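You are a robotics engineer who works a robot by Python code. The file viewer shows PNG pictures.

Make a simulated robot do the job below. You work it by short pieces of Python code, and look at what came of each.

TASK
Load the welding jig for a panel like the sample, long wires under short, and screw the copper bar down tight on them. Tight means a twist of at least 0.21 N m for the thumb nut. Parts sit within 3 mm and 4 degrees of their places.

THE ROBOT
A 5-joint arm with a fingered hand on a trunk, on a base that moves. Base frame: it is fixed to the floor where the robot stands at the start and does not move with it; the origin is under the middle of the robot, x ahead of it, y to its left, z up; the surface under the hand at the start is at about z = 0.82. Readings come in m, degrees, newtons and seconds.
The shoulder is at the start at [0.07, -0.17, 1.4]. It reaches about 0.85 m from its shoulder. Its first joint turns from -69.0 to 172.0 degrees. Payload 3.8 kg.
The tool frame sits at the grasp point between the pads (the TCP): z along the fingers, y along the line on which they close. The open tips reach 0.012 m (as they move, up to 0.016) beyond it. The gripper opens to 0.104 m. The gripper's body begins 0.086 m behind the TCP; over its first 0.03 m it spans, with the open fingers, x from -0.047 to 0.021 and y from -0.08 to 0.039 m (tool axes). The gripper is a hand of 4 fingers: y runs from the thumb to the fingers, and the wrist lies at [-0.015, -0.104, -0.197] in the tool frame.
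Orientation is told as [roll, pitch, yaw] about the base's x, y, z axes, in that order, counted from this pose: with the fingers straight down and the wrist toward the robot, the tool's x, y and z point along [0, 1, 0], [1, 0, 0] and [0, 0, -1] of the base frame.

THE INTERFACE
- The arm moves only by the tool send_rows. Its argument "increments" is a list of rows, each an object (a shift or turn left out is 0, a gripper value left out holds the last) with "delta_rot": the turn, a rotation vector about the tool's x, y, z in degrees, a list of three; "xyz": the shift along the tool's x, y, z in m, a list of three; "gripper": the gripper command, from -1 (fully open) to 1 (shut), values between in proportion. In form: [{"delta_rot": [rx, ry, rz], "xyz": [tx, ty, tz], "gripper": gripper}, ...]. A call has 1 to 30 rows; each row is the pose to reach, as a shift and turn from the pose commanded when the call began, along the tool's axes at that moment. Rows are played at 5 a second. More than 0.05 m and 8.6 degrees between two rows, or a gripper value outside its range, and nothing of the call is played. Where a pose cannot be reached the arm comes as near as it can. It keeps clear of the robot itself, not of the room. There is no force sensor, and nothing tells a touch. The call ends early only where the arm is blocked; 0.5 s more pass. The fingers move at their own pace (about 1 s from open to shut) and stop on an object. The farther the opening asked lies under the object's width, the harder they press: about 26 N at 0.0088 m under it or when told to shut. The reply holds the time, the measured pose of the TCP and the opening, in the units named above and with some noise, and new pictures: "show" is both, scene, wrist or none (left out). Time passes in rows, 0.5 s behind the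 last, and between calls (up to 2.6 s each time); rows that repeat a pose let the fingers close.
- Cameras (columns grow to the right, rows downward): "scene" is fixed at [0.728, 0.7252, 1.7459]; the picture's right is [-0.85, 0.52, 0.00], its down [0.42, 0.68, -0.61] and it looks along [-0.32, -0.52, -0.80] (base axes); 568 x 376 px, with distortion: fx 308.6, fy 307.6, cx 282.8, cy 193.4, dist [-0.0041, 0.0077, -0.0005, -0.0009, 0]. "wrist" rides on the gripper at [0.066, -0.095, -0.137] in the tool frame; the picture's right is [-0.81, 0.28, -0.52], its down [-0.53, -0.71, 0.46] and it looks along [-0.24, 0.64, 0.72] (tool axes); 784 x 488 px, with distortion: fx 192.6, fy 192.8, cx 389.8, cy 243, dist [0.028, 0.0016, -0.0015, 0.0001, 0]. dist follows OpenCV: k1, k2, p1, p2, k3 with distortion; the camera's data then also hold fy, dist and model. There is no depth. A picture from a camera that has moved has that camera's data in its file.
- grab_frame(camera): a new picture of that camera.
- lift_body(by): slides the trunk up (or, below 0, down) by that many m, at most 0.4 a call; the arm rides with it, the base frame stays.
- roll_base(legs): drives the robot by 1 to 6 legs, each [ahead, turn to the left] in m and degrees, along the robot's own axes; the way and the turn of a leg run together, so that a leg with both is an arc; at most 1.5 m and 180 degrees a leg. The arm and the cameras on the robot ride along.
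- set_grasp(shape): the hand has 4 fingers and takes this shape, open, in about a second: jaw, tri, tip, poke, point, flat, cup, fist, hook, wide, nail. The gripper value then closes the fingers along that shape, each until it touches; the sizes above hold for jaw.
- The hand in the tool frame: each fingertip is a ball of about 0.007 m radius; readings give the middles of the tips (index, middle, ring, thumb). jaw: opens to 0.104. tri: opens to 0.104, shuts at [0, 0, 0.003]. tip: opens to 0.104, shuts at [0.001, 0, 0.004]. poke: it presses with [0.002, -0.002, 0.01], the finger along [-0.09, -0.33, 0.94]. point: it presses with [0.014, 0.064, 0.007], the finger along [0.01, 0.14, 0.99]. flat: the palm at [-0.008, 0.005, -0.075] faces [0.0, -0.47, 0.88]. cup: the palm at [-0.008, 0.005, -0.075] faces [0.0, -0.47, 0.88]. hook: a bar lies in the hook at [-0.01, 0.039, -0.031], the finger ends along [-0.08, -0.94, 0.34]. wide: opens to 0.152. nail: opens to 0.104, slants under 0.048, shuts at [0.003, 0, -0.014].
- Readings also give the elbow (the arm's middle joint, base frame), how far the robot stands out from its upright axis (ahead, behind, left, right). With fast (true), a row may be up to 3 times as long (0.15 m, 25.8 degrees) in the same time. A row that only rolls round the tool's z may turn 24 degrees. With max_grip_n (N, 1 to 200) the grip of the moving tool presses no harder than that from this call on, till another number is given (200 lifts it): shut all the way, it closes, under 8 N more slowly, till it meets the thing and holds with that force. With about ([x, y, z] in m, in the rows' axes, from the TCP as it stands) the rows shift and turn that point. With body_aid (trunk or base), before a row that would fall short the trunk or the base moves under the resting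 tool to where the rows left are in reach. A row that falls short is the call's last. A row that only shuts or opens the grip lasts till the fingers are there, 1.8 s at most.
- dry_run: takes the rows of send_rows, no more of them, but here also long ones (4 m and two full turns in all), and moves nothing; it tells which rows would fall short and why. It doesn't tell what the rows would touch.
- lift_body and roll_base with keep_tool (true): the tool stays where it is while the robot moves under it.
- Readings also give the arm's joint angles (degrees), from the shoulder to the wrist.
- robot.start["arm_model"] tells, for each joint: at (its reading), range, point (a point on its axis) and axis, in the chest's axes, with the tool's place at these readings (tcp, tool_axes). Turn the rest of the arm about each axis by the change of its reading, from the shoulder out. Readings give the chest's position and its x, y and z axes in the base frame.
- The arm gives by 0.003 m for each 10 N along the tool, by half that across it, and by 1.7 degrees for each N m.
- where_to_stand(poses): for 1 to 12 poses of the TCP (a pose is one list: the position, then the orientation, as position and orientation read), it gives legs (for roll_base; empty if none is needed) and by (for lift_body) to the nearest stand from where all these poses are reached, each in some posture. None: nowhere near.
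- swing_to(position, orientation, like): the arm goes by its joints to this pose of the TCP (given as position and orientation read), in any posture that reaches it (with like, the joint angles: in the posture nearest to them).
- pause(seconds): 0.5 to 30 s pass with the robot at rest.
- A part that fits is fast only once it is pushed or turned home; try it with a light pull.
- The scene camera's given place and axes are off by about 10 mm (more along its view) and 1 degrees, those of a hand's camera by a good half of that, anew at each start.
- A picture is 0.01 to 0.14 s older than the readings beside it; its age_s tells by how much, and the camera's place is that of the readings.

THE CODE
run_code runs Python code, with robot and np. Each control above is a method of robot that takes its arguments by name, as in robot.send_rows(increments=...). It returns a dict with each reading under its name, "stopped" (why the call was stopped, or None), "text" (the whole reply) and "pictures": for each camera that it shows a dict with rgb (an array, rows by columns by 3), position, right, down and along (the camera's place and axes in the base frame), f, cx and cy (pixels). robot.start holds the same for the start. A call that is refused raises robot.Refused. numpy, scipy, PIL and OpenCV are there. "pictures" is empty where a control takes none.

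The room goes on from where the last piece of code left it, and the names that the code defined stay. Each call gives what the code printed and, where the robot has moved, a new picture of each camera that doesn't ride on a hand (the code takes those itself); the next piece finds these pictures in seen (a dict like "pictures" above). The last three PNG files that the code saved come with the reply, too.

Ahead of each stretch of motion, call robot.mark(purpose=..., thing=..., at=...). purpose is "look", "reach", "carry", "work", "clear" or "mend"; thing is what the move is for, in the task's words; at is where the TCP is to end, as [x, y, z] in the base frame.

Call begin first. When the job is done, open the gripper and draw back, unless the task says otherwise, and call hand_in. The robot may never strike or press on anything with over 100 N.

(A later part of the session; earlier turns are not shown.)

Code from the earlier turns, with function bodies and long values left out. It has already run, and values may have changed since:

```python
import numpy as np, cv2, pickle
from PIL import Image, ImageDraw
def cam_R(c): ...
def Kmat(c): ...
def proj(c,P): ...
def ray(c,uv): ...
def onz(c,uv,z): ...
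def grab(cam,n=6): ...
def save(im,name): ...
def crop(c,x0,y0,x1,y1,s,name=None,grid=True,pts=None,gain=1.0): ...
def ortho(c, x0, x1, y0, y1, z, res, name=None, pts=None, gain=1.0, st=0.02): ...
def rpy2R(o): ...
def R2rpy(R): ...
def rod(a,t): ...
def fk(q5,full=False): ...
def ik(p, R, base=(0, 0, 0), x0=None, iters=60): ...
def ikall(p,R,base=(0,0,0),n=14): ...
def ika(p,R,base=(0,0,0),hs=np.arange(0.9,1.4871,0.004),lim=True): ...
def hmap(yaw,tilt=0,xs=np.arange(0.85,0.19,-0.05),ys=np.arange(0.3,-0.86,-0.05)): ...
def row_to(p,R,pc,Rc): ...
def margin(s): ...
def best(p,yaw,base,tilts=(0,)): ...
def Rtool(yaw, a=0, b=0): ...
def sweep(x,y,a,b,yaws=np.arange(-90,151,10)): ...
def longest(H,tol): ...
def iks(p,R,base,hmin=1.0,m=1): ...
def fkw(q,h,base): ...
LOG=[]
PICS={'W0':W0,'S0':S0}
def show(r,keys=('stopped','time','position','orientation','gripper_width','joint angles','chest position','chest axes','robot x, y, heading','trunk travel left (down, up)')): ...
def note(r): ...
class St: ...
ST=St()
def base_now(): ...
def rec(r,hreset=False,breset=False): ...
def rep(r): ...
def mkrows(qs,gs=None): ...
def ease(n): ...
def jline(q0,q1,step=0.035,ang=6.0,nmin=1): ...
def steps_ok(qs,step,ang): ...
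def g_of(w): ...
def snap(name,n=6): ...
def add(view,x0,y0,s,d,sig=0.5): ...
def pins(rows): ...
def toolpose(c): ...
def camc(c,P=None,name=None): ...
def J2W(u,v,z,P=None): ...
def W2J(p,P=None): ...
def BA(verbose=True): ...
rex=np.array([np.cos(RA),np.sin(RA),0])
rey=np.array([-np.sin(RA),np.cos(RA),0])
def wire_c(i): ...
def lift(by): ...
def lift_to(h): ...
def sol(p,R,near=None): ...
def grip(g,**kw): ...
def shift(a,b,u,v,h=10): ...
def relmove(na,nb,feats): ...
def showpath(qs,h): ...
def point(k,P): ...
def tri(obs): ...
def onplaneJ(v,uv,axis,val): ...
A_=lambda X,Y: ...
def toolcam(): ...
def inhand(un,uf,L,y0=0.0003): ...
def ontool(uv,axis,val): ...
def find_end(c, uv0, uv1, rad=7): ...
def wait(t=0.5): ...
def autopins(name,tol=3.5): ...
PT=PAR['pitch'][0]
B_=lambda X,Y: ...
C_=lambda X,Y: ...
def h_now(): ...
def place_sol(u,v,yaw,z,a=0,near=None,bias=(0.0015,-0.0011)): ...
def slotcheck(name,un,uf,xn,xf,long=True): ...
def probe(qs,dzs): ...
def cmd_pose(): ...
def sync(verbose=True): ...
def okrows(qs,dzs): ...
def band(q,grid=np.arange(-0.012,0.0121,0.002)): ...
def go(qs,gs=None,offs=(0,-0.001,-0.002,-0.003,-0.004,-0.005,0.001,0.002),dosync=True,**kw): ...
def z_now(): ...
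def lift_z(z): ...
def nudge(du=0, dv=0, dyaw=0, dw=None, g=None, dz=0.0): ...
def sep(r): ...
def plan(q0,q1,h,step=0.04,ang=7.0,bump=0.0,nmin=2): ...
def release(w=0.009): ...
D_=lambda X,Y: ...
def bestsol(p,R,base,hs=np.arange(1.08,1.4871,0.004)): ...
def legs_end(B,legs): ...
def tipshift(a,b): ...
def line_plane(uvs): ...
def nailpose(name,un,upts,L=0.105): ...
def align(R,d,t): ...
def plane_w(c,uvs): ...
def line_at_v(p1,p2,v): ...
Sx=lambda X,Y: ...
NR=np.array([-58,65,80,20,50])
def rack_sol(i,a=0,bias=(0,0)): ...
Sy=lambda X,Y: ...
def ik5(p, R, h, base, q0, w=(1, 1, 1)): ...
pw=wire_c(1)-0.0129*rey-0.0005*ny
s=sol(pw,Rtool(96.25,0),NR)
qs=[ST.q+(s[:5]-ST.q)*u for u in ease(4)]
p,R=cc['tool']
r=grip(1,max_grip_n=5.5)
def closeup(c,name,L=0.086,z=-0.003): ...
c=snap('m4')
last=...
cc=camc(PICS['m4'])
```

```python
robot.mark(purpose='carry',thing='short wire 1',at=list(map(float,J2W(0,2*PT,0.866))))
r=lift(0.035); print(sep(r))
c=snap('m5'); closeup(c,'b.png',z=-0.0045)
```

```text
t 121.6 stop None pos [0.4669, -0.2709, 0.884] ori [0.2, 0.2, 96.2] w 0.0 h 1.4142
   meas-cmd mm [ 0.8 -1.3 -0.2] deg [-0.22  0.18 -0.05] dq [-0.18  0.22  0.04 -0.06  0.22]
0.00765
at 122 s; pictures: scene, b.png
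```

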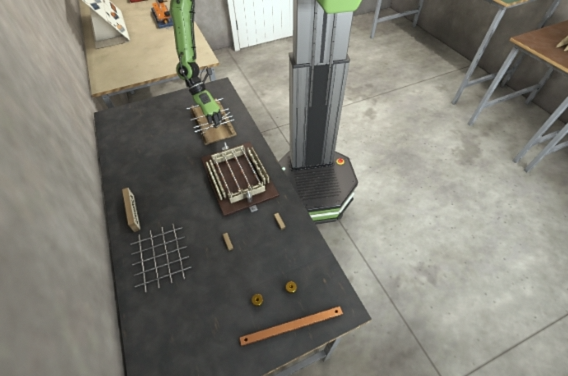

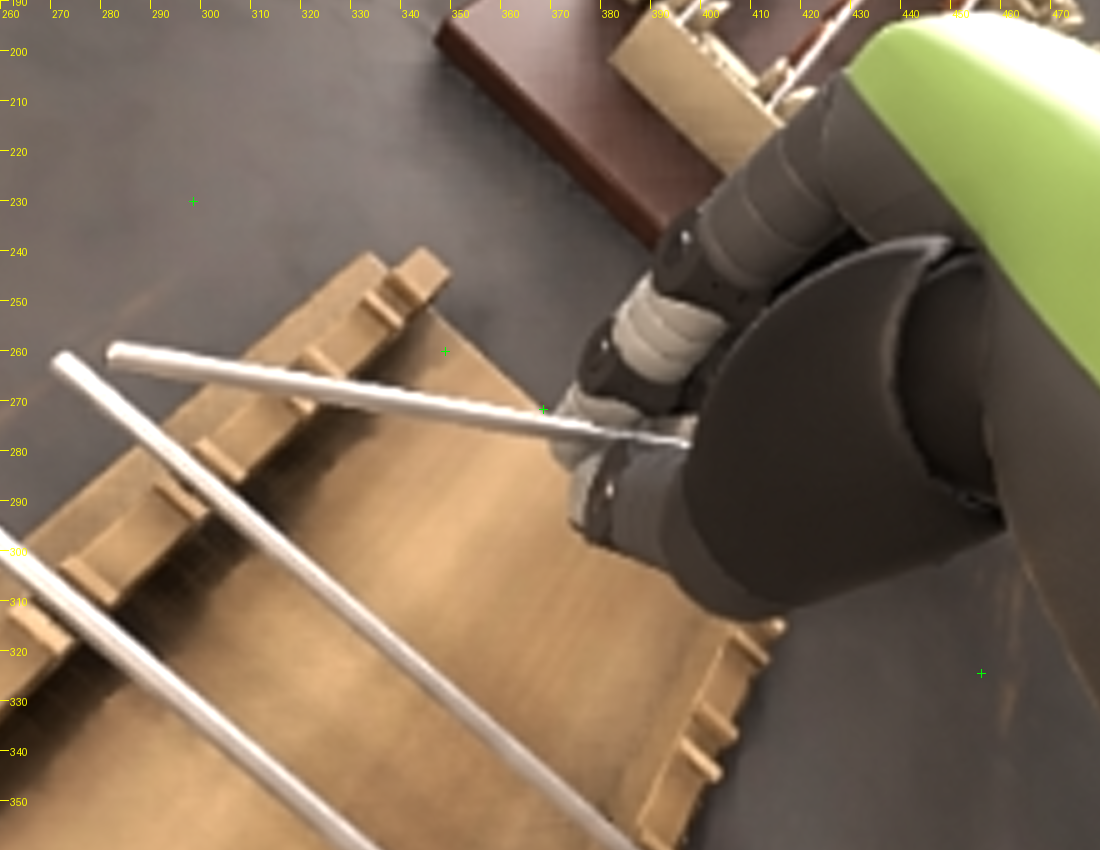

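```python
S=grab('scene',12); PICS['S8']=S; sc=camc(S)
c=snap('m6'); cc=camc(c); p,R=cc['tool']; print(p)
crop(sc,180,85,250,145,15,'a.png',gain=1.2,pts=proj(sc,np.array([p,wire_c(3)+0.086*rex,wire_c(3)-0.086*rex])))
crop(cc,260,190,520,360,4.5,'b.png',gain=1.3)
print(np.abs(PICS['m5']['rgb'].astype(float)-c['rgb']).mean())
for x in (0.076,0.078,0.08,0.082,0.084,0.086): print(ontool((281.8,260.3),0,x))
for x in (-0.008,-0.004,0,0.004): print(ontool((390,277.8),0,x))
```

```text
[ 0.4668 -0.2704  0.8838]
0.7695364795412138
[ 0.076  -0.0425 -0.0413]
[ 0.078  -0.037  -0.0276]
[ 0.08   -0.0314 -0.0139]
[ 0.082  -0.0259 -0.0003]
[ 0.084  -0.0204  0.0134]
[ 0.086  -0.0149  0.0271]
[-0.008   0.0168  0.0118]
[-0.004   0.0108  0.0025]
[-0.      0.0048 -0.0069]
[ 0.004  -0.0012 -0.0162]
at 122 s; pictures: a.png, b.png
```

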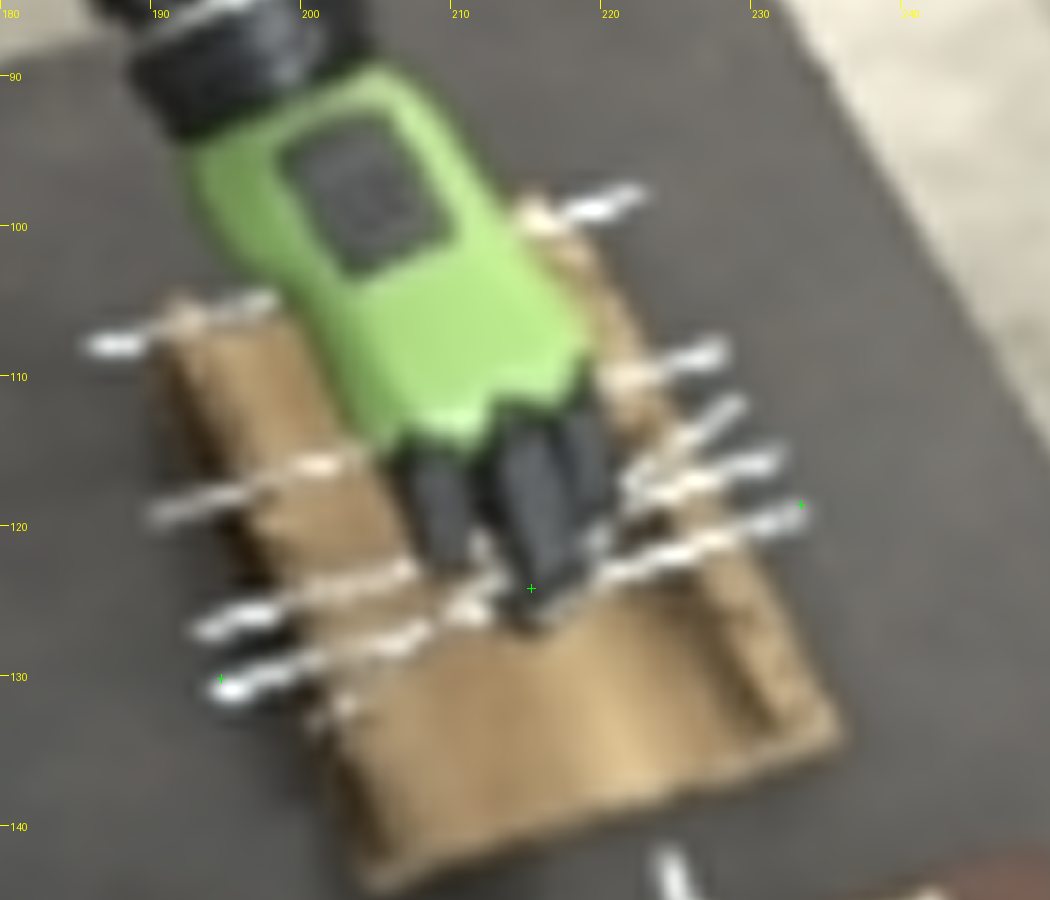

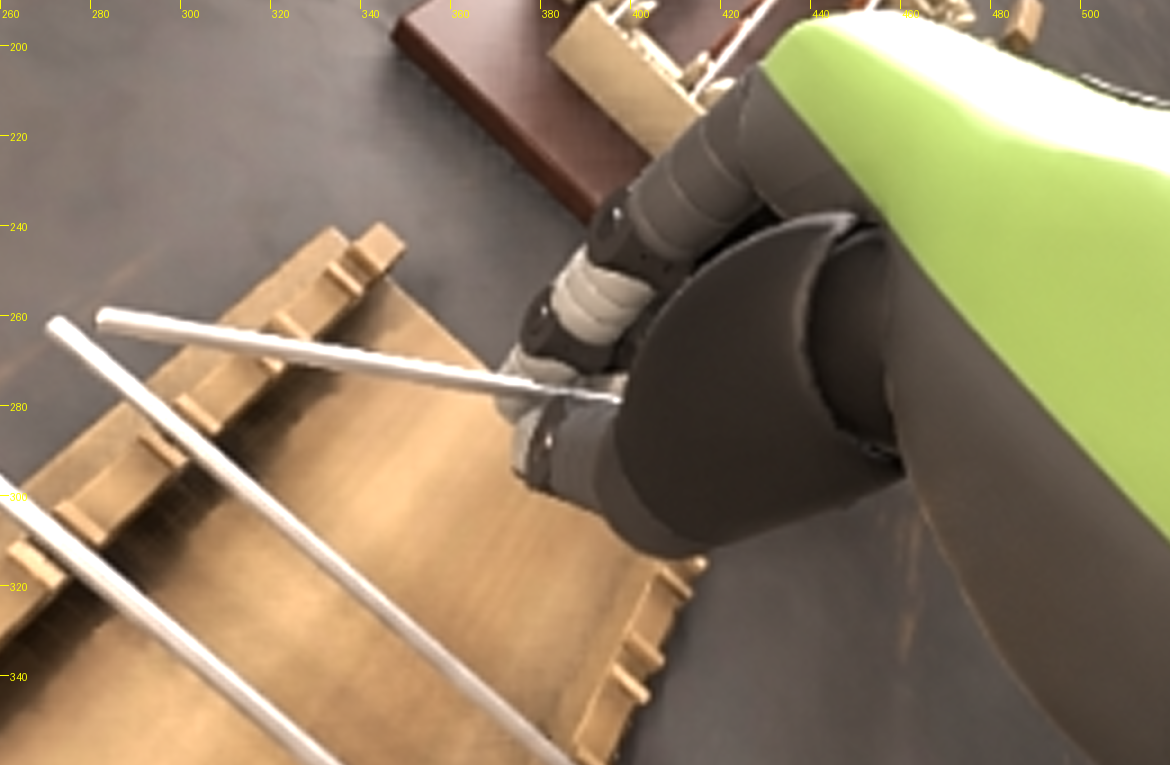

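```python
def tri2(obs):
    A=np.zeros((3,3)); b=np.zeros(3)
    for c_,uv in obs:
        d=ray(c_,uv)[0]; M=np.eye(3)-np.outer(d,d); A+=M; b+=M@c_['position']
    return np.linalg.solve(A,b)
# local correction of the scene picture from wire 3's ends
off=(proj(sc,np.array([wire_c(3)+0.086*rex,wire_c(3)-0.086*rex]))-np.array([[194.0,131.3],[233.7,119.2]])).mean(0); print(off)
N=tri2([(cc,(281.8,260.3)),(sc,np.array([229.6,111.6])+off)]); print('near',N,R.T@(N-p))
n=np.cross(ray(cc,(281.8,260.3))[0],ray(cc,(398,278.7))[0]); d=ray(sc,np.array([200.6,133.7])+off)[0]
F=sc['position']+d*((cc['position']-sc['position'])@n)/(d@n); print('far',F,R.T@(F-p),np.linalg.norm(F-N))
M=(N+F)/2; print('mid',R.T@(M-p),'dir yaw',np.degrees(np.arctan2((F-N)[1],(F-N)[0])),'pitch',np.degrees(np.arcsin((F-N)[2]/np.linalg.norm(F-N))))
```

```text
[ 0.2429 -0.7943]
near [ 0.3857 -0.3068  0.891 ] [ 0.0845 -0.0274 -0.0069]
far [ 0.5428 -0.2302  0.9049] [-0.0798  0.0317 -0.0215] 0.1752762013018117
mid [ 0.0024  0.0021 -0.0142] dir yaw 26.003531029520147 pitch 4.542178251367146
at 122 s; pictures: none, as the robot has not moved
```

```python
B=base_now(); h=h_now()
Rt=Rtool(64.0); pt=wire_c(1)-0.0133*rey; pt=pt-Rt@np.array([0.001,0.003,0]); pt[2]=0.846
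s=sol(pt,Rt,NR); print(s,h,ST.q)
Nt,Ft=R.T@(N-p),R.T@(F-p)
q1=s[:5]
for u in np.linspace(0,1,7):
    pp,RR=fkw(ST.q+(q1-ST.q)*u,h,B); f=lambda w:np.round([(w-wire_c(1))@rex,(w-wire_c(1))@rey,w[2]],4)
    print(f(pp),np.round(R2rpy(RR),1),f(pp+RR@Nt),f(pp+RR@Ft))
```

```text
[-51.6054  53.9884  81.9426   5.5976  56.6217   1.4322] 1.4135142857142855 [-62.5189  71.275   82.456   25.4559  46.582 ]
[ 0.0002 -0.0134  0.8842] [-0.  -0.  96.2] [-0.0757 -0.0597  0.8911] [0.0705 0.0359 0.9057]
[ 0.0034 -0.0144  0.8756] [-0.6  0.  90.9] [-0.0766 -0.0533  0.8816] [0.0778 0.0281 0.8978]
[ 0.0054 -0.0154  0.8666] [-0.9  0.  85.5] [-0.0779 -0.0466  0.8722] [0.0833 0.0199 0.8894]
[ 0.0061 -0.0162  0.8573] [-1.  -0.  80.1] [-0.0798 -0.0394  0.8627] [0.087  0.0116 0.8802]
[ 0.0055 -0.0167  0.8476] [-0.9 -0.1 74.7] [-0.0822 -0.0318  0.8531] [0.0887 0.0033 0.8704]
[ 0.0034 -0.0168  0.8376] [-0.5 -0.1 69.3] [-0.0852 -0.0237  0.8436] [ 0.0883 -0.0047  0.8599]
[-0.     -0.0165  0.8273] [-0. -0. 64.] [-0.0889 -0.0151  0.8342] [ 0.0858 -0.0123  0.8488]
at 122 s; pictures: none, as the robot has not moved
```

```python
robot.mark(purpose='mend',thing='short wire 1',at=list(map(float,pt)))
r=lift(s[5]-h_now()+0.001)
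qs=[ST.q+(s[:5]-ST.q)*u for u in ease(12)]
r=go(qs); print(sep(r))
c=snap('m7'); closeup(c,'b.png',z=-0.012)
```

```text
t 122.6 stop None pos [0.4673, -0.2693, 0.9031] ori [0.2, 0.2, 96.3] w 0.0 h 1.4318
   meas-cmd mm [ 1.2  0.4 -0.7] deg [-0.22  0.18  0.05] dq [-0.18  0.32  0.04 -0.06  0.42]
   dz 0
t 125.2 stop None pos [0.4654, -0.2722, 0.8489] ori [0.1, -0.2, 63.9] w 0.0 h 1.4341
   meas-cmd mm [-0.1  0.5  1.8] deg [ 0.22  0.   -0.1 ] dq [ 0.11 -0.09 -0.14  0.1  -0.02]
0.00765
at 125 s; pictures: scene, b.png
```

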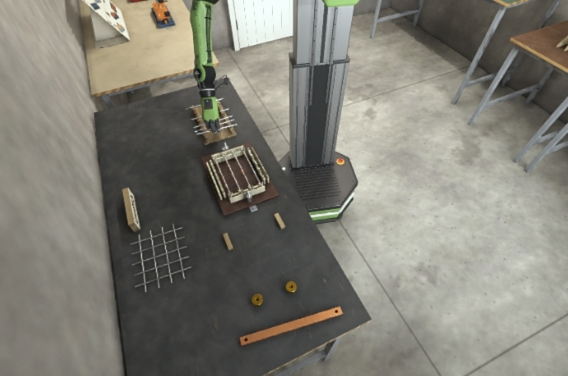

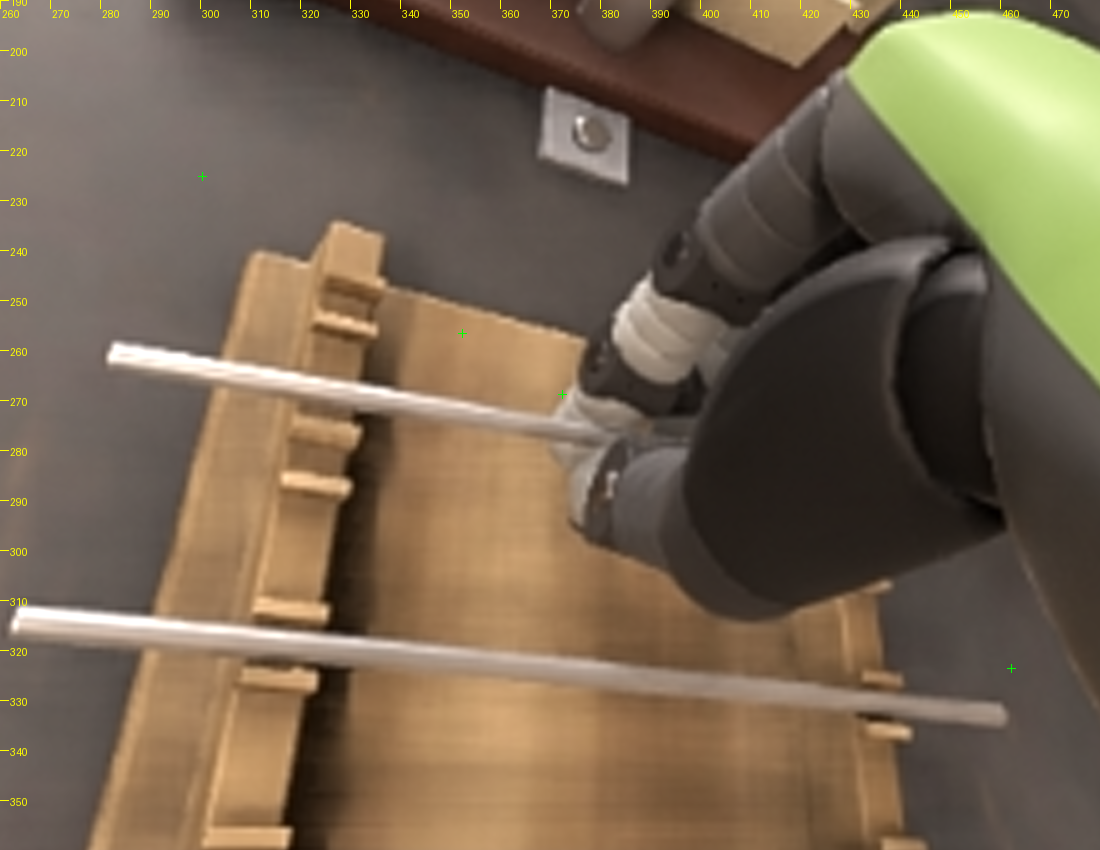

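```python
r=lift(-0.0035)
r=robot.send_rows(increments=[{'gripper':g_of(x)} for x in (0.0035,0.006,0.009,0.013)]); rec(r); rep(r); print(sep(r))
c=snap('m8'); closeup(c,'b.png',z=-0.012)
```

```text
t 125.8 stop None pos [0.4655, -0.2736, 0.8446] ori [0.1, -0.2, 63.9] w 0.0 h 1.4321
   meas-cmd mm [-0.  -0.8  1. ] deg [ 0.22  0.   -0.1 ] dq [ 0.11 -0.19 -0.24  0.2  -0.12]
t 127.5 stop None pos [0.4654, -0.2736, 0.8448] ori [0.1, -0.2, 63.9] w 0.0117 h 1.4323
   meas-cmd mm [-0.1 -0.8  0.9] deg [ 0.22  0.   -0.1 ] dq [ 0.11 -0.19 -0.24  0.2  -0.12]
0.02685
at 128 s; pictures: scene, b.png
```

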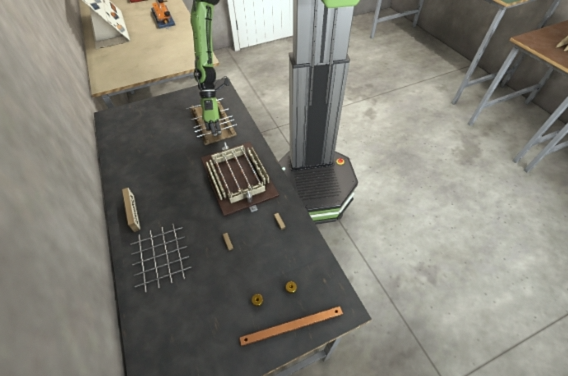

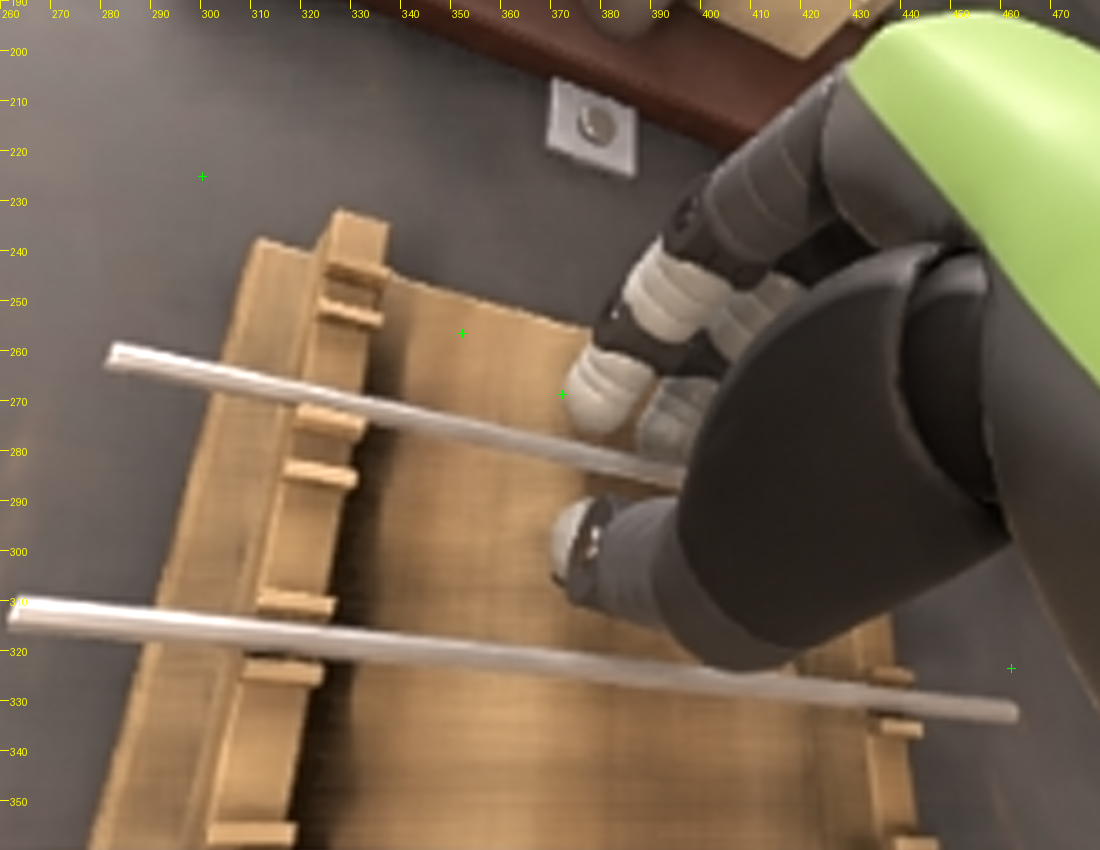

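```python
cc=camc(PICS['m8'])
W_=[onz(cc,uv,0.8524)[0] for uv in [(282,260.8),(340,273),(392,284.2)]]
for w in W_: d=w-wire_c(1); print(round(d@rex,4),round(d@rey,4))
dirw=(W_[2]-W_[0])/np.linalg.norm(W_[2]-W_[0]); cw=W_[0]+0.0858*dirw; yw=np.degrees(np.arctan2(dirw[1],dirw[0])); print(cw,yw)
ZN=0.8408
def nail_pose(cw,yw,z=None):
    R=Rtool(yw+90); p=np.array(cw)-R@np.array([0.0035,-0.0012,0]); p[2]=ZN if z is None else z; return p,R
pn,Rn=nail_pose(cw,yw); s=sol(pn,Rn,NR); print(s,h_now())
for u in np.linspace(0,1,5):
    pp,RR=fkw(ST.q+(s[:5]-ST.q)*u,h_now(),base_now()); print(pp,R2rpy(RR))
for k in ['W46','W47','W48','W49','W50','W51','W52']:
    if k in PICS: print(k,PICS[k]['r']['time'],PICS[k]['r']['position'],PICS[k]['r']['shape'],PICS[k]['r']['gripper_width'],PICS[k]['r']['fingertips'])
```

```text
-0.0857 -0.0181
-0.045 -0.0181
0.0029 -0.0182
[ 0.4654 -0.2744  0.8524] -7.20083309235576
[-58.469   64.5082  82.2284  18.0308  51.6827   1.3907] 1.4301
[ 0.4655 -0.2728  0.8439] [-0.     -0.     63.9998]
[ 0.4681 -0.2737  0.8533] [-0.2716 -0.0833 68.6635]
[ 0.4696 -0.2741  0.8626] [-0.37   -0.0912 73.3577]
[ 0.4699 -0.2741  0.8715] [-0.2824 -0.0532 78.0728]
[ 0.4691 -0.2737  0.8802] [-0.0001 -0.     82.7991]
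W46 93.4 [0.6414, -0.1137, 0.8126] nail 0.0052 [[0.0041, 0.0083, -0.0142], [-0.0096, -0.0043, -0.0466], [-0.0251, -0.007, -0.0542], [0.0024, -0.0097, -0.015]]
W47 94.4 [0.6395, -0.1134, 0.822] nail 0.0002 [[0.0039, 0.0044, -0.0141], [-0.0088, -0.0046, -0.0519], [-0.0256, -0.0071, -0.0607], [0.0035, -0.009, -0.0153]]
W48 95.2 [0.6407, -0.1133, 0.8353] nail 0.0002 [[0.004, 0.0056, -0.0132], [-0.0089, -0.0026, -0.0566], [-0.0244, -0.0059, -0.0639], [0.0035, -0.009, -0.0153]]
W49 98.4 [0.5566, -0.0277, 0.99] nail 0.0002 [[0.004, 0.0056, -0.0132], [-0.0089, -0.0026, -0.0566], [-0.0244, -0.0059, -0.0639], [0.0035, -0.009, -0.0153]]
W50 100.8 [0.5574, -0.0278, 0.8785] nail 0.0002 [[0.0055, 0.0051, -0.0142], [-0.0089, -0.0026, -0.0566], [-0.0244, -0.0059, -0.0639], [0.0035, -0.009, -0.0153]]
W51 102.5 [0.5567, -0.0284, 0.8594] nail 0.0002 [[0.0055, 0.0051, -0.0142], [-0.0089, -0.0026, -0.0566], [-0.0244, -0.0059, -0.0639], [0.0035, -0.009, -0.0153]]
W52 103.2 [0.5556, -0.0276, 0.8564] nail 0.0002 [[0.0055, 0.0051, -0.0142], [-0.0089, -0.0026, -0.0566], [-0.0244, -0.0059, -0.0639], [0.0035, -0.009, -0.0153]]
at 128 s; pictures: none, as the robot has not moved
```

```python
for k,n in (('W45','a.png'),('W46','b.png'),('W48','c.png')):
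    cc=camc(PICS[k]); p,R=cc['tool']; print(k,p,PICS[k]['r']['fingertips'],PICS[k]['r']['gripper_width'])
    T=np.array(PICS[k]['r']['fingertips'])[[0,3]]
    pts=np.r_[T,[[x,-0.0015,-0.011] for x in (0.02,0.03,0.04)]]
    crop(cc,345,240,420,310,14,n,pts=proj(cc,p+pts@R.T),gain=1.6)
```

```text
W45 [ 0.6409 -0.1131  0.8127] [[0.003, 0.0136, -0.0142], [-0.0096, -0.0043, -0.0466], [-0.0251, -0.007, -0.0542], [0.0017, -0.0155, -0.0148]] 0.0155
W46 [ 0.6418 -0.113   0.8126] [[0.0041, 0.0083, -0.0142], [-0.0096, -0.0043, -0.0466], [-0.0251, -0.007, -0.0542], [0.0024, -0.0097, -0.015]] 0.0052
W48 [ 0.6407 -0.1132  0.8355] [[0.004, 0.0056, -0.0132], [-0.0089, -0.0026, -0.0566], [-0.0244, -0.0059, -0.0639], [0.0035, -0.009, -0.0153]] 0.0002
at 128 s; pictures: a.png, b.png, c.png
```

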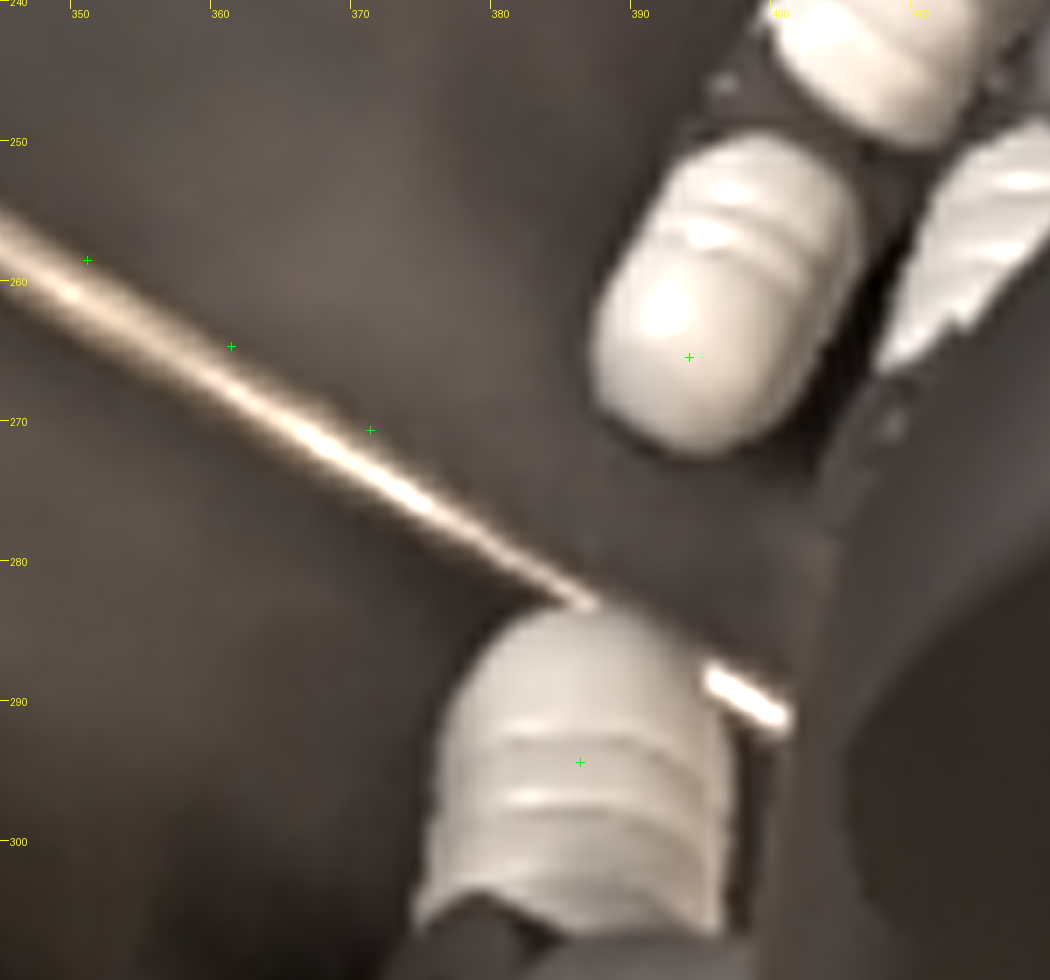

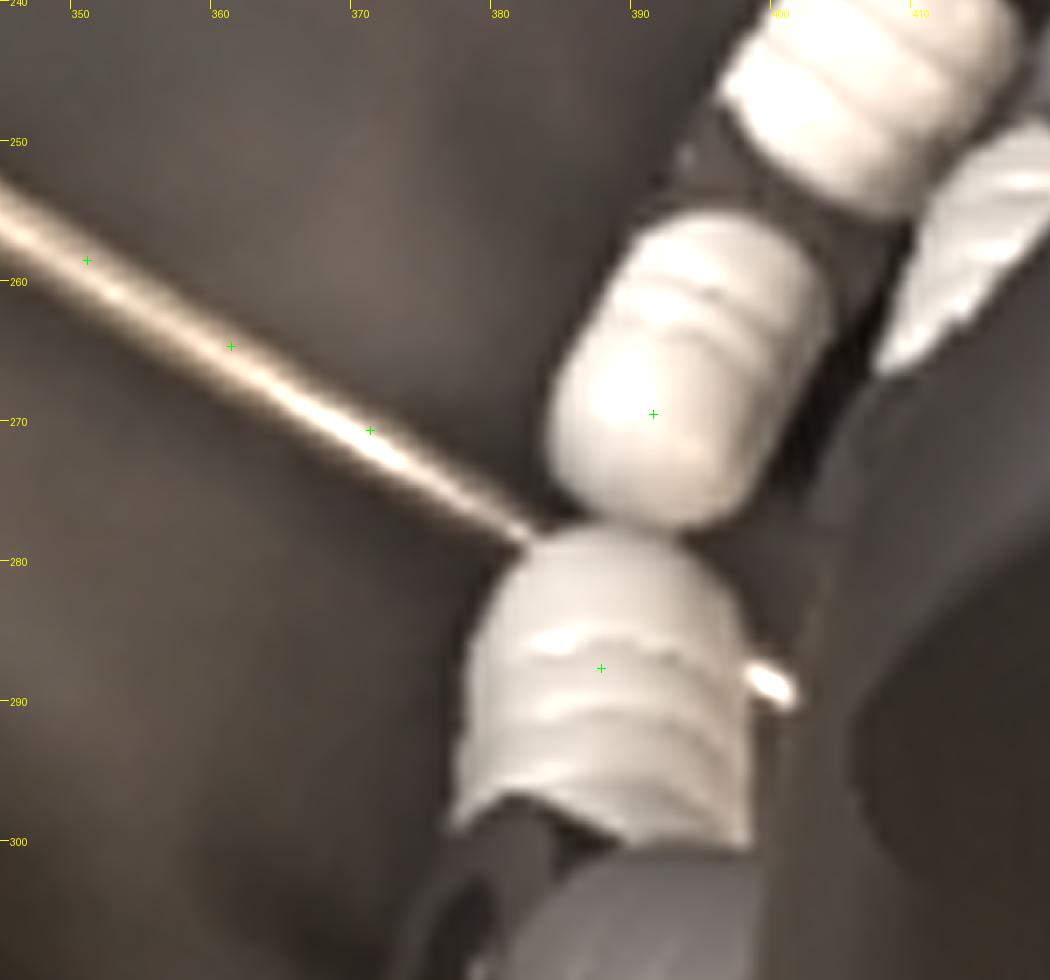

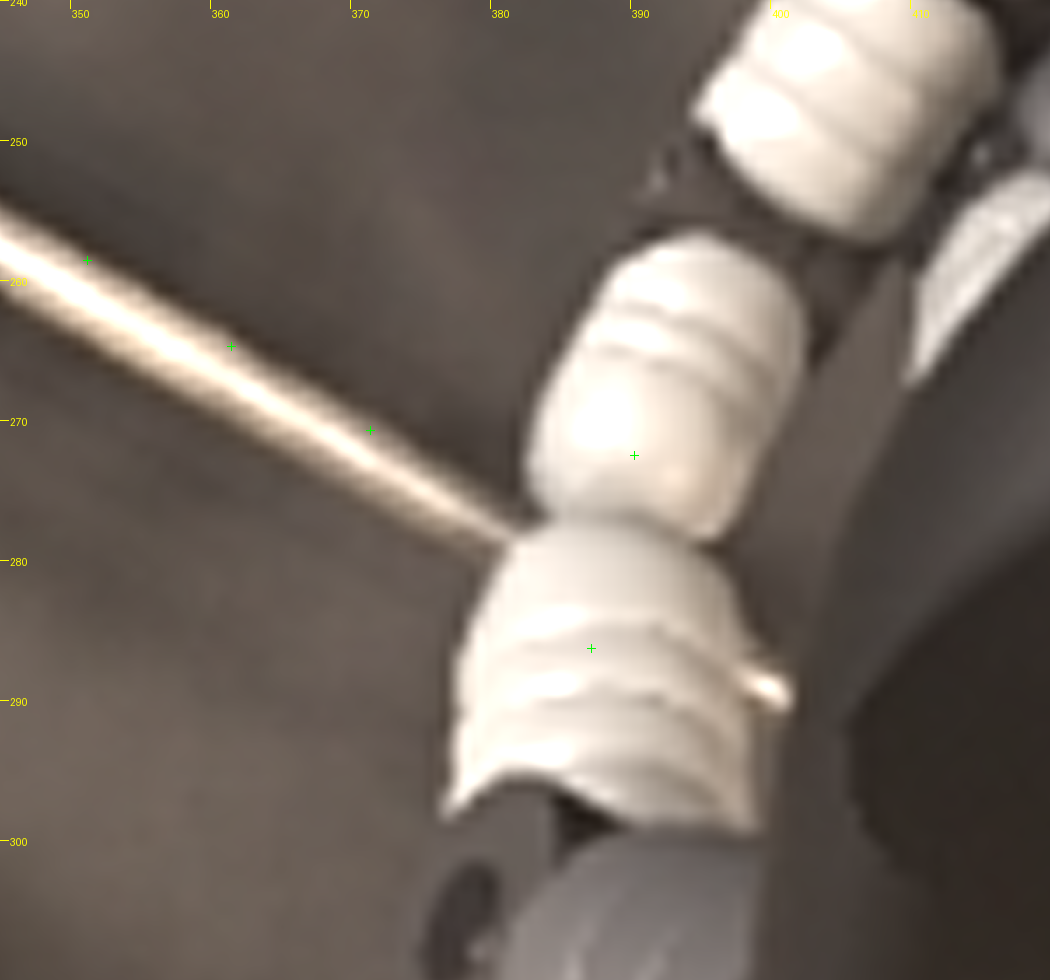

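```python
ZN=0.8412
pn,Rn=nail_pose(cw,yw); s=sol(pn,Rn,NR)
robot.mark(purpose='mend',thing='short wire 1',at=list(map(float,pn)))
r=go([ST.q+(s[:5]-ST.q)*u for u in ease(5)])
rec(robot.set_grasp(shape='nail'))
r=grip(g_of(0.013))
def precheck(name,zw=0.8524,out='b.png',L=0.086):
    c=snap(name); cc=camc(c); p,R=cc['tool']
    p0=p+R@np.array([0.0035,-0.0012,0]); p0[2]=zw; ex=R[:,0].copy(); ex[2]=0
    crop(cc,260,200,480,370,5,out,pts=proj(cc,np.array([p0+ex*x for x in (L,0.06,0.04,0.02,-0.06,-L)])),gain=1.15); return cc
cc=precheck('m9'); print(cc['tool'][0]-pn)
```

```text
dz 0
t 129.0 stop None pos [0.4687, -0.2731, 0.8791] ori [0.1, -0.1, 83.1] w 0.0118 h 1.4279
   meas-cmd mm [-0.4  0.6 -0.8] deg [0.11 0.09 0.3 ] dq [-0.03  0.09  0.17  0.17  0.12]
t 132.3 stop None pos [0.4685, -0.2732, 0.8802] ori [0.1, -0.1, 82.7] w 0.0132 h 1.4299
   meas-cmd mm [-0.5  0.5  0.3] deg [ 0.11  0.09 -0.1 ] dq [ 0.07 -0.01  0.07  0.07  0.02]
   tips [[0.0028, 0.0132, -0.0135], [-0.0088, -0.004, -0.0479], [-0.0247, -0.0068, -0.056], [0.0033, -0.0154, -0.0148]]
[-0.0003  0.0013  0.0389]
at 132 s; pictures: scene, b.png
```

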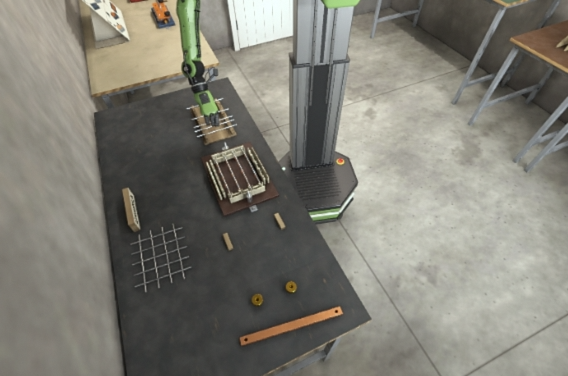

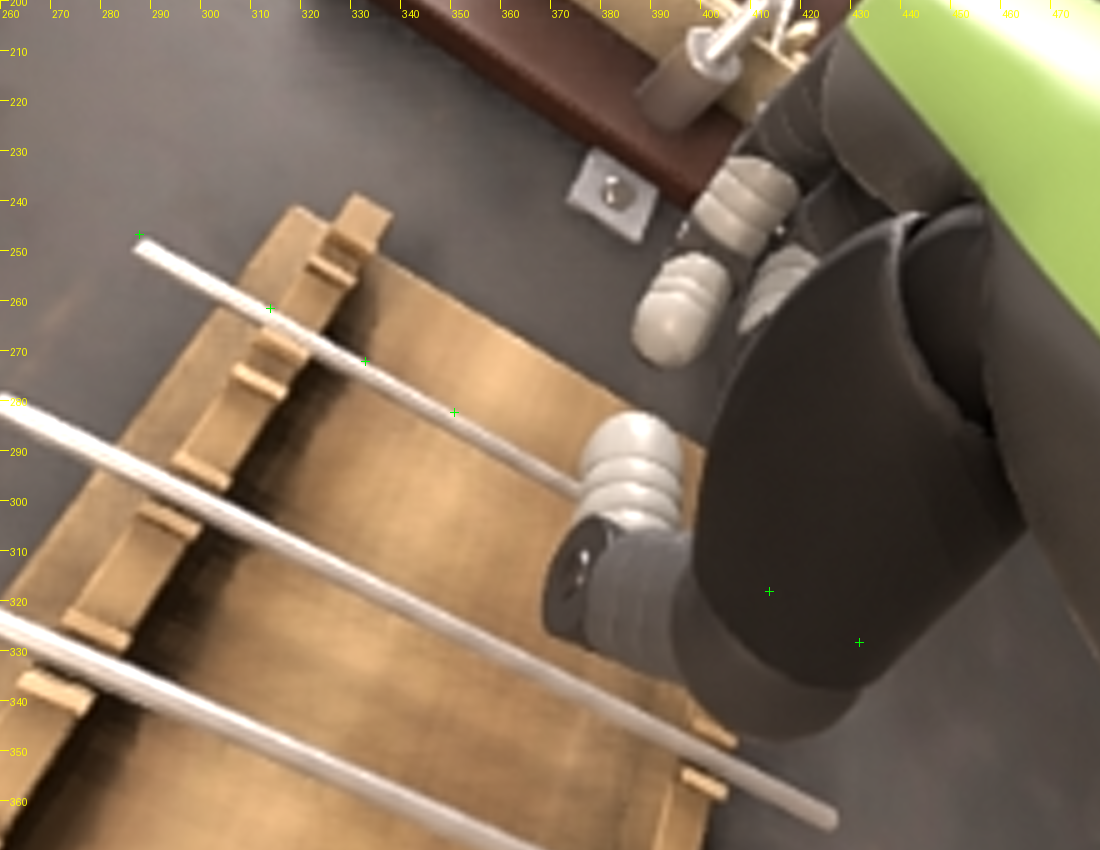

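```python
r=lift(ZN-0.8801)
c=snap('m10'); print(camc(c)['tool'][0], h_now(), z_now())
```

```text
t 133.4 stop None pos [0.4696, -0.2732, 0.8414] ori [0.1, -0.1, 82.7] w 0.0134 h 1.3905
   meas-cmd mm [0.6 0.5 0.9] deg [ 0.11  0.09 -0.1 ] dq [ 0.07 -0.01 -0.03  0.07  0.02]
[ 0.4692 -0.2728  0.8409] 1.3904142857142858 0.8409428699784822
at 133 s; pictures: scene
```

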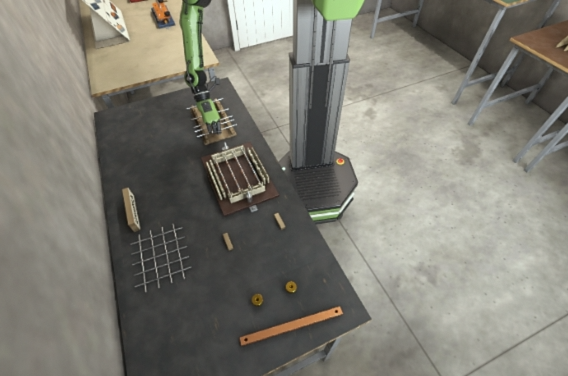

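```python
r=grip(1,max_grip_n=5)
def nailview(name,out='b.png'):
    c=snap(name); cc=camc(c); p,R=cc['tool']
    crop(cc,260,190,480,360,5,out,pts=proj(cc,p+np.array([[0.0035+x,-0.0015,-0.011] for x in (0.086,0.06,0.04,0.02,-0.06,-0.086)])@R.T),gain=1.2); return cc
cc=nailview('m11')
```

```text
t 134.7 stop None pos [0.4694, -0.2727, 0.8414] ori [0.1, -0.2, 82.7] w 0.0 h 1.3904
   meas-cmd mm [0.4 1.  0.9] deg [ 0.21  0.07 -0.1 ] dq [ 0.07 -0.01  0.07  0.07  0.02]
   tips [[0.0043, 0.0052, -0.0135], [-0.0089, -0.0037, -0.0466], [-0.0256, -0.0073, -0.0541], [0.0018, -0.0089, -0.015]]
at 135 s; pictures: scene, b.png
```

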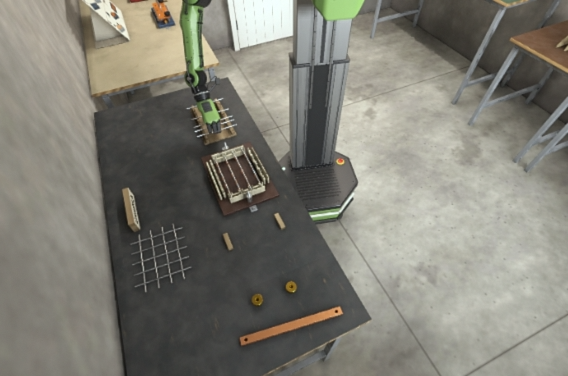

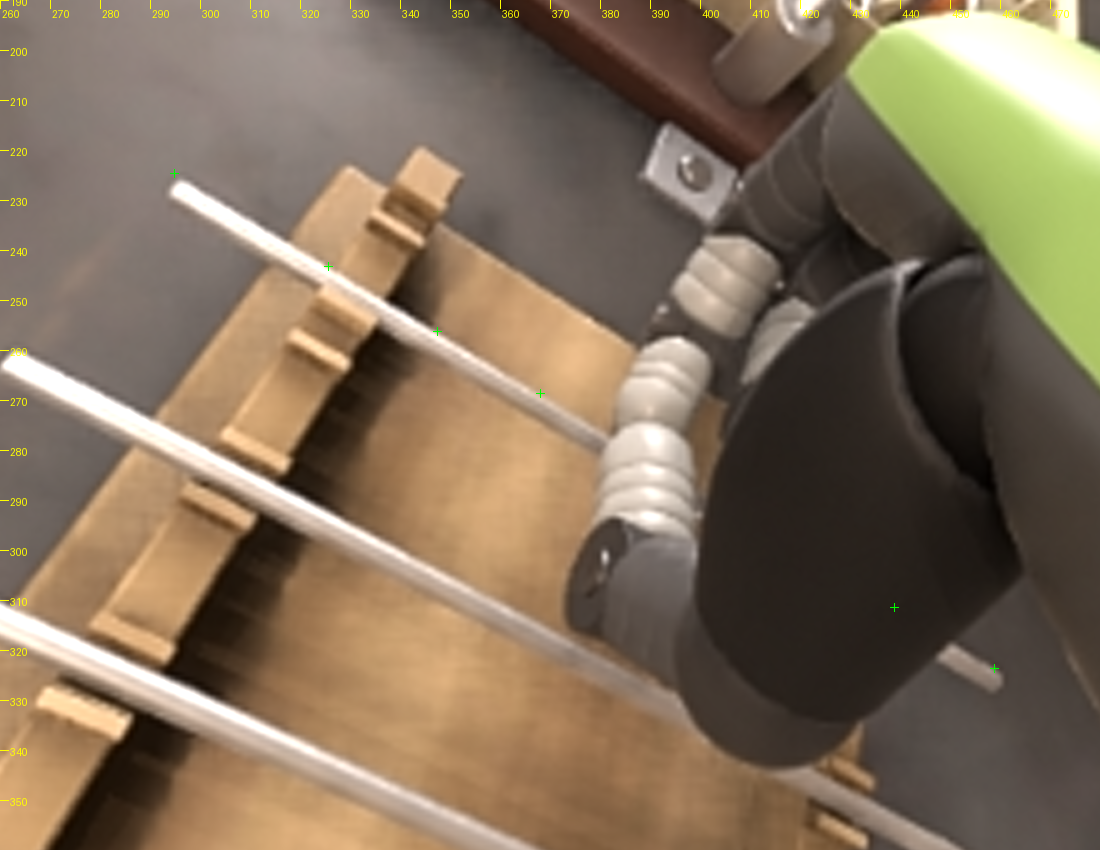

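```python
robot.mark(purpose='carry',thing='short wire 1',at=list(map(float,J2W(0,2*PT,0.853))))
r=lift(0.04); print(r['fingertips'])
cc=nailview('m12')
```

```text
t 136.1 stop None pos [0.4696, -0.2733, 0.8808] ori [0.2, -0.1, 82.7] w 0.0 h 1.4297
   meas-cmd mm [0.6 0.4 0.4] deg [ 0.12  0.19 -0.1 ] dq [0.07 0.09 0.07 0.07 0.12]
[[0.0045, 0.0038, -0.0137], [-0.0084, -0.0022, -0.0571], [-0.0251, -0.0051, -0.0646], [0.003, -0.0069, -0.0158]]
at 136 s; pictures: scene, b.png
```

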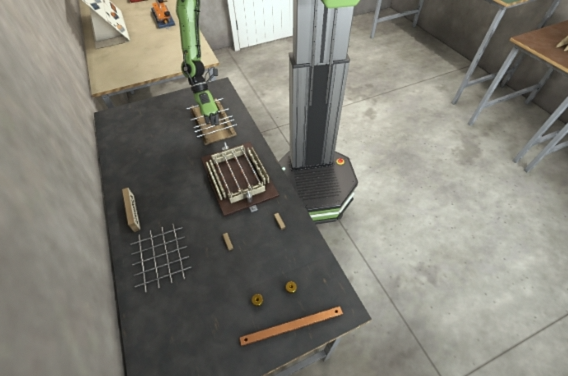

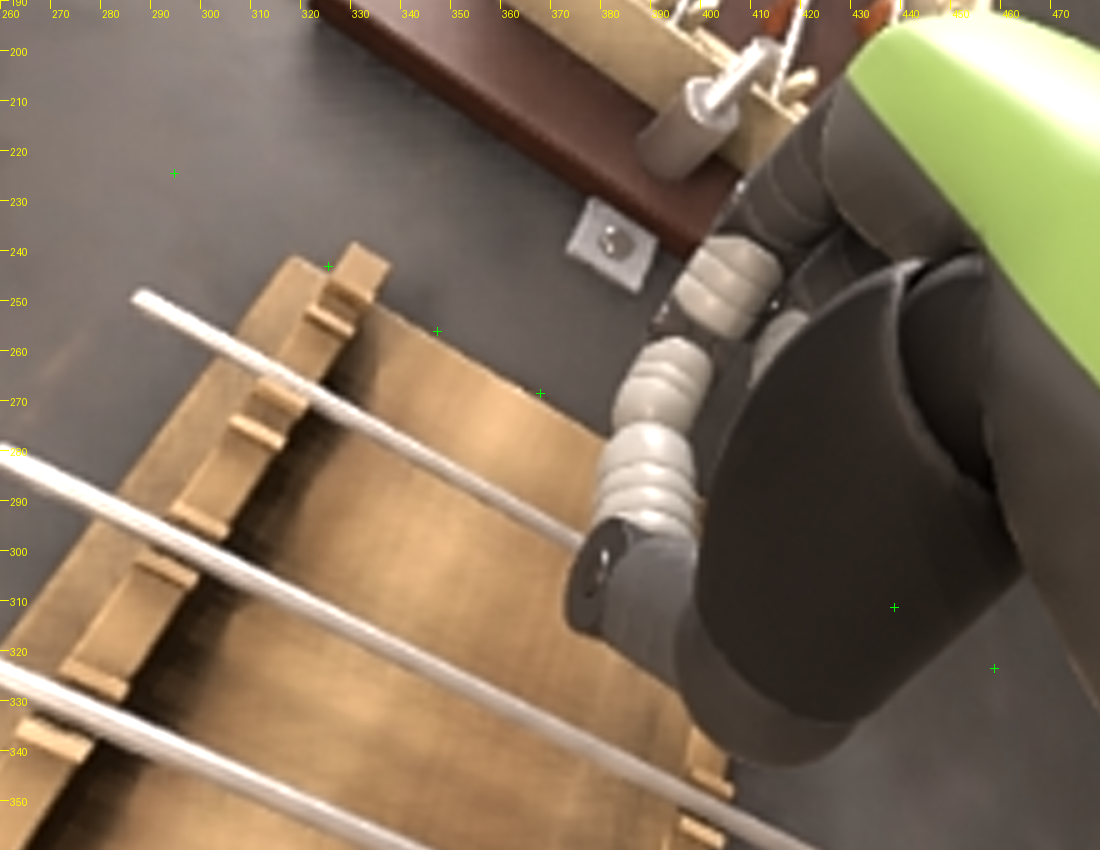

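```python
def endzoom(name,pts,out,s=16,w=14):
    cc=camc(PICS[name]); ims=[crop(cc,int(u)-w,int(v)-w,int(u)+w,int(v)+w,s,gain=1.1) for u,v in pts]
    I=Image.new('RGB',(2*w*s*min(3,len(ims)),2*w*s*((len(ims)+2)//3)))
    for i,m in enumerate(ims): I.paste(m,((i%3)*2*w*s,(i//3)*2*w*s))
    I.save(out)
cc=camc(PICS['m10'])
E=[proj(cc,np.array([w+e*rex]))[0] for w in (cw,wire_c(3),wire_c(4)) for e in (-0.086,0.086)]; print(np.round(E,1))
endzoom('m10',[E[0],E[2],E[4],E[1],E[3],E[5]],'a.png')
crop(cc,290,215,360,290,14,'b.png',gain=1.1)
```

```text
[[294.3 225.1]
 [459.3 324.1]
 [262.1 260.6]
 [458.1 364.2]
 [225.5 299.7]
 [456.8 405.3]]
at 136 s; pictures: a.png, b.png
```

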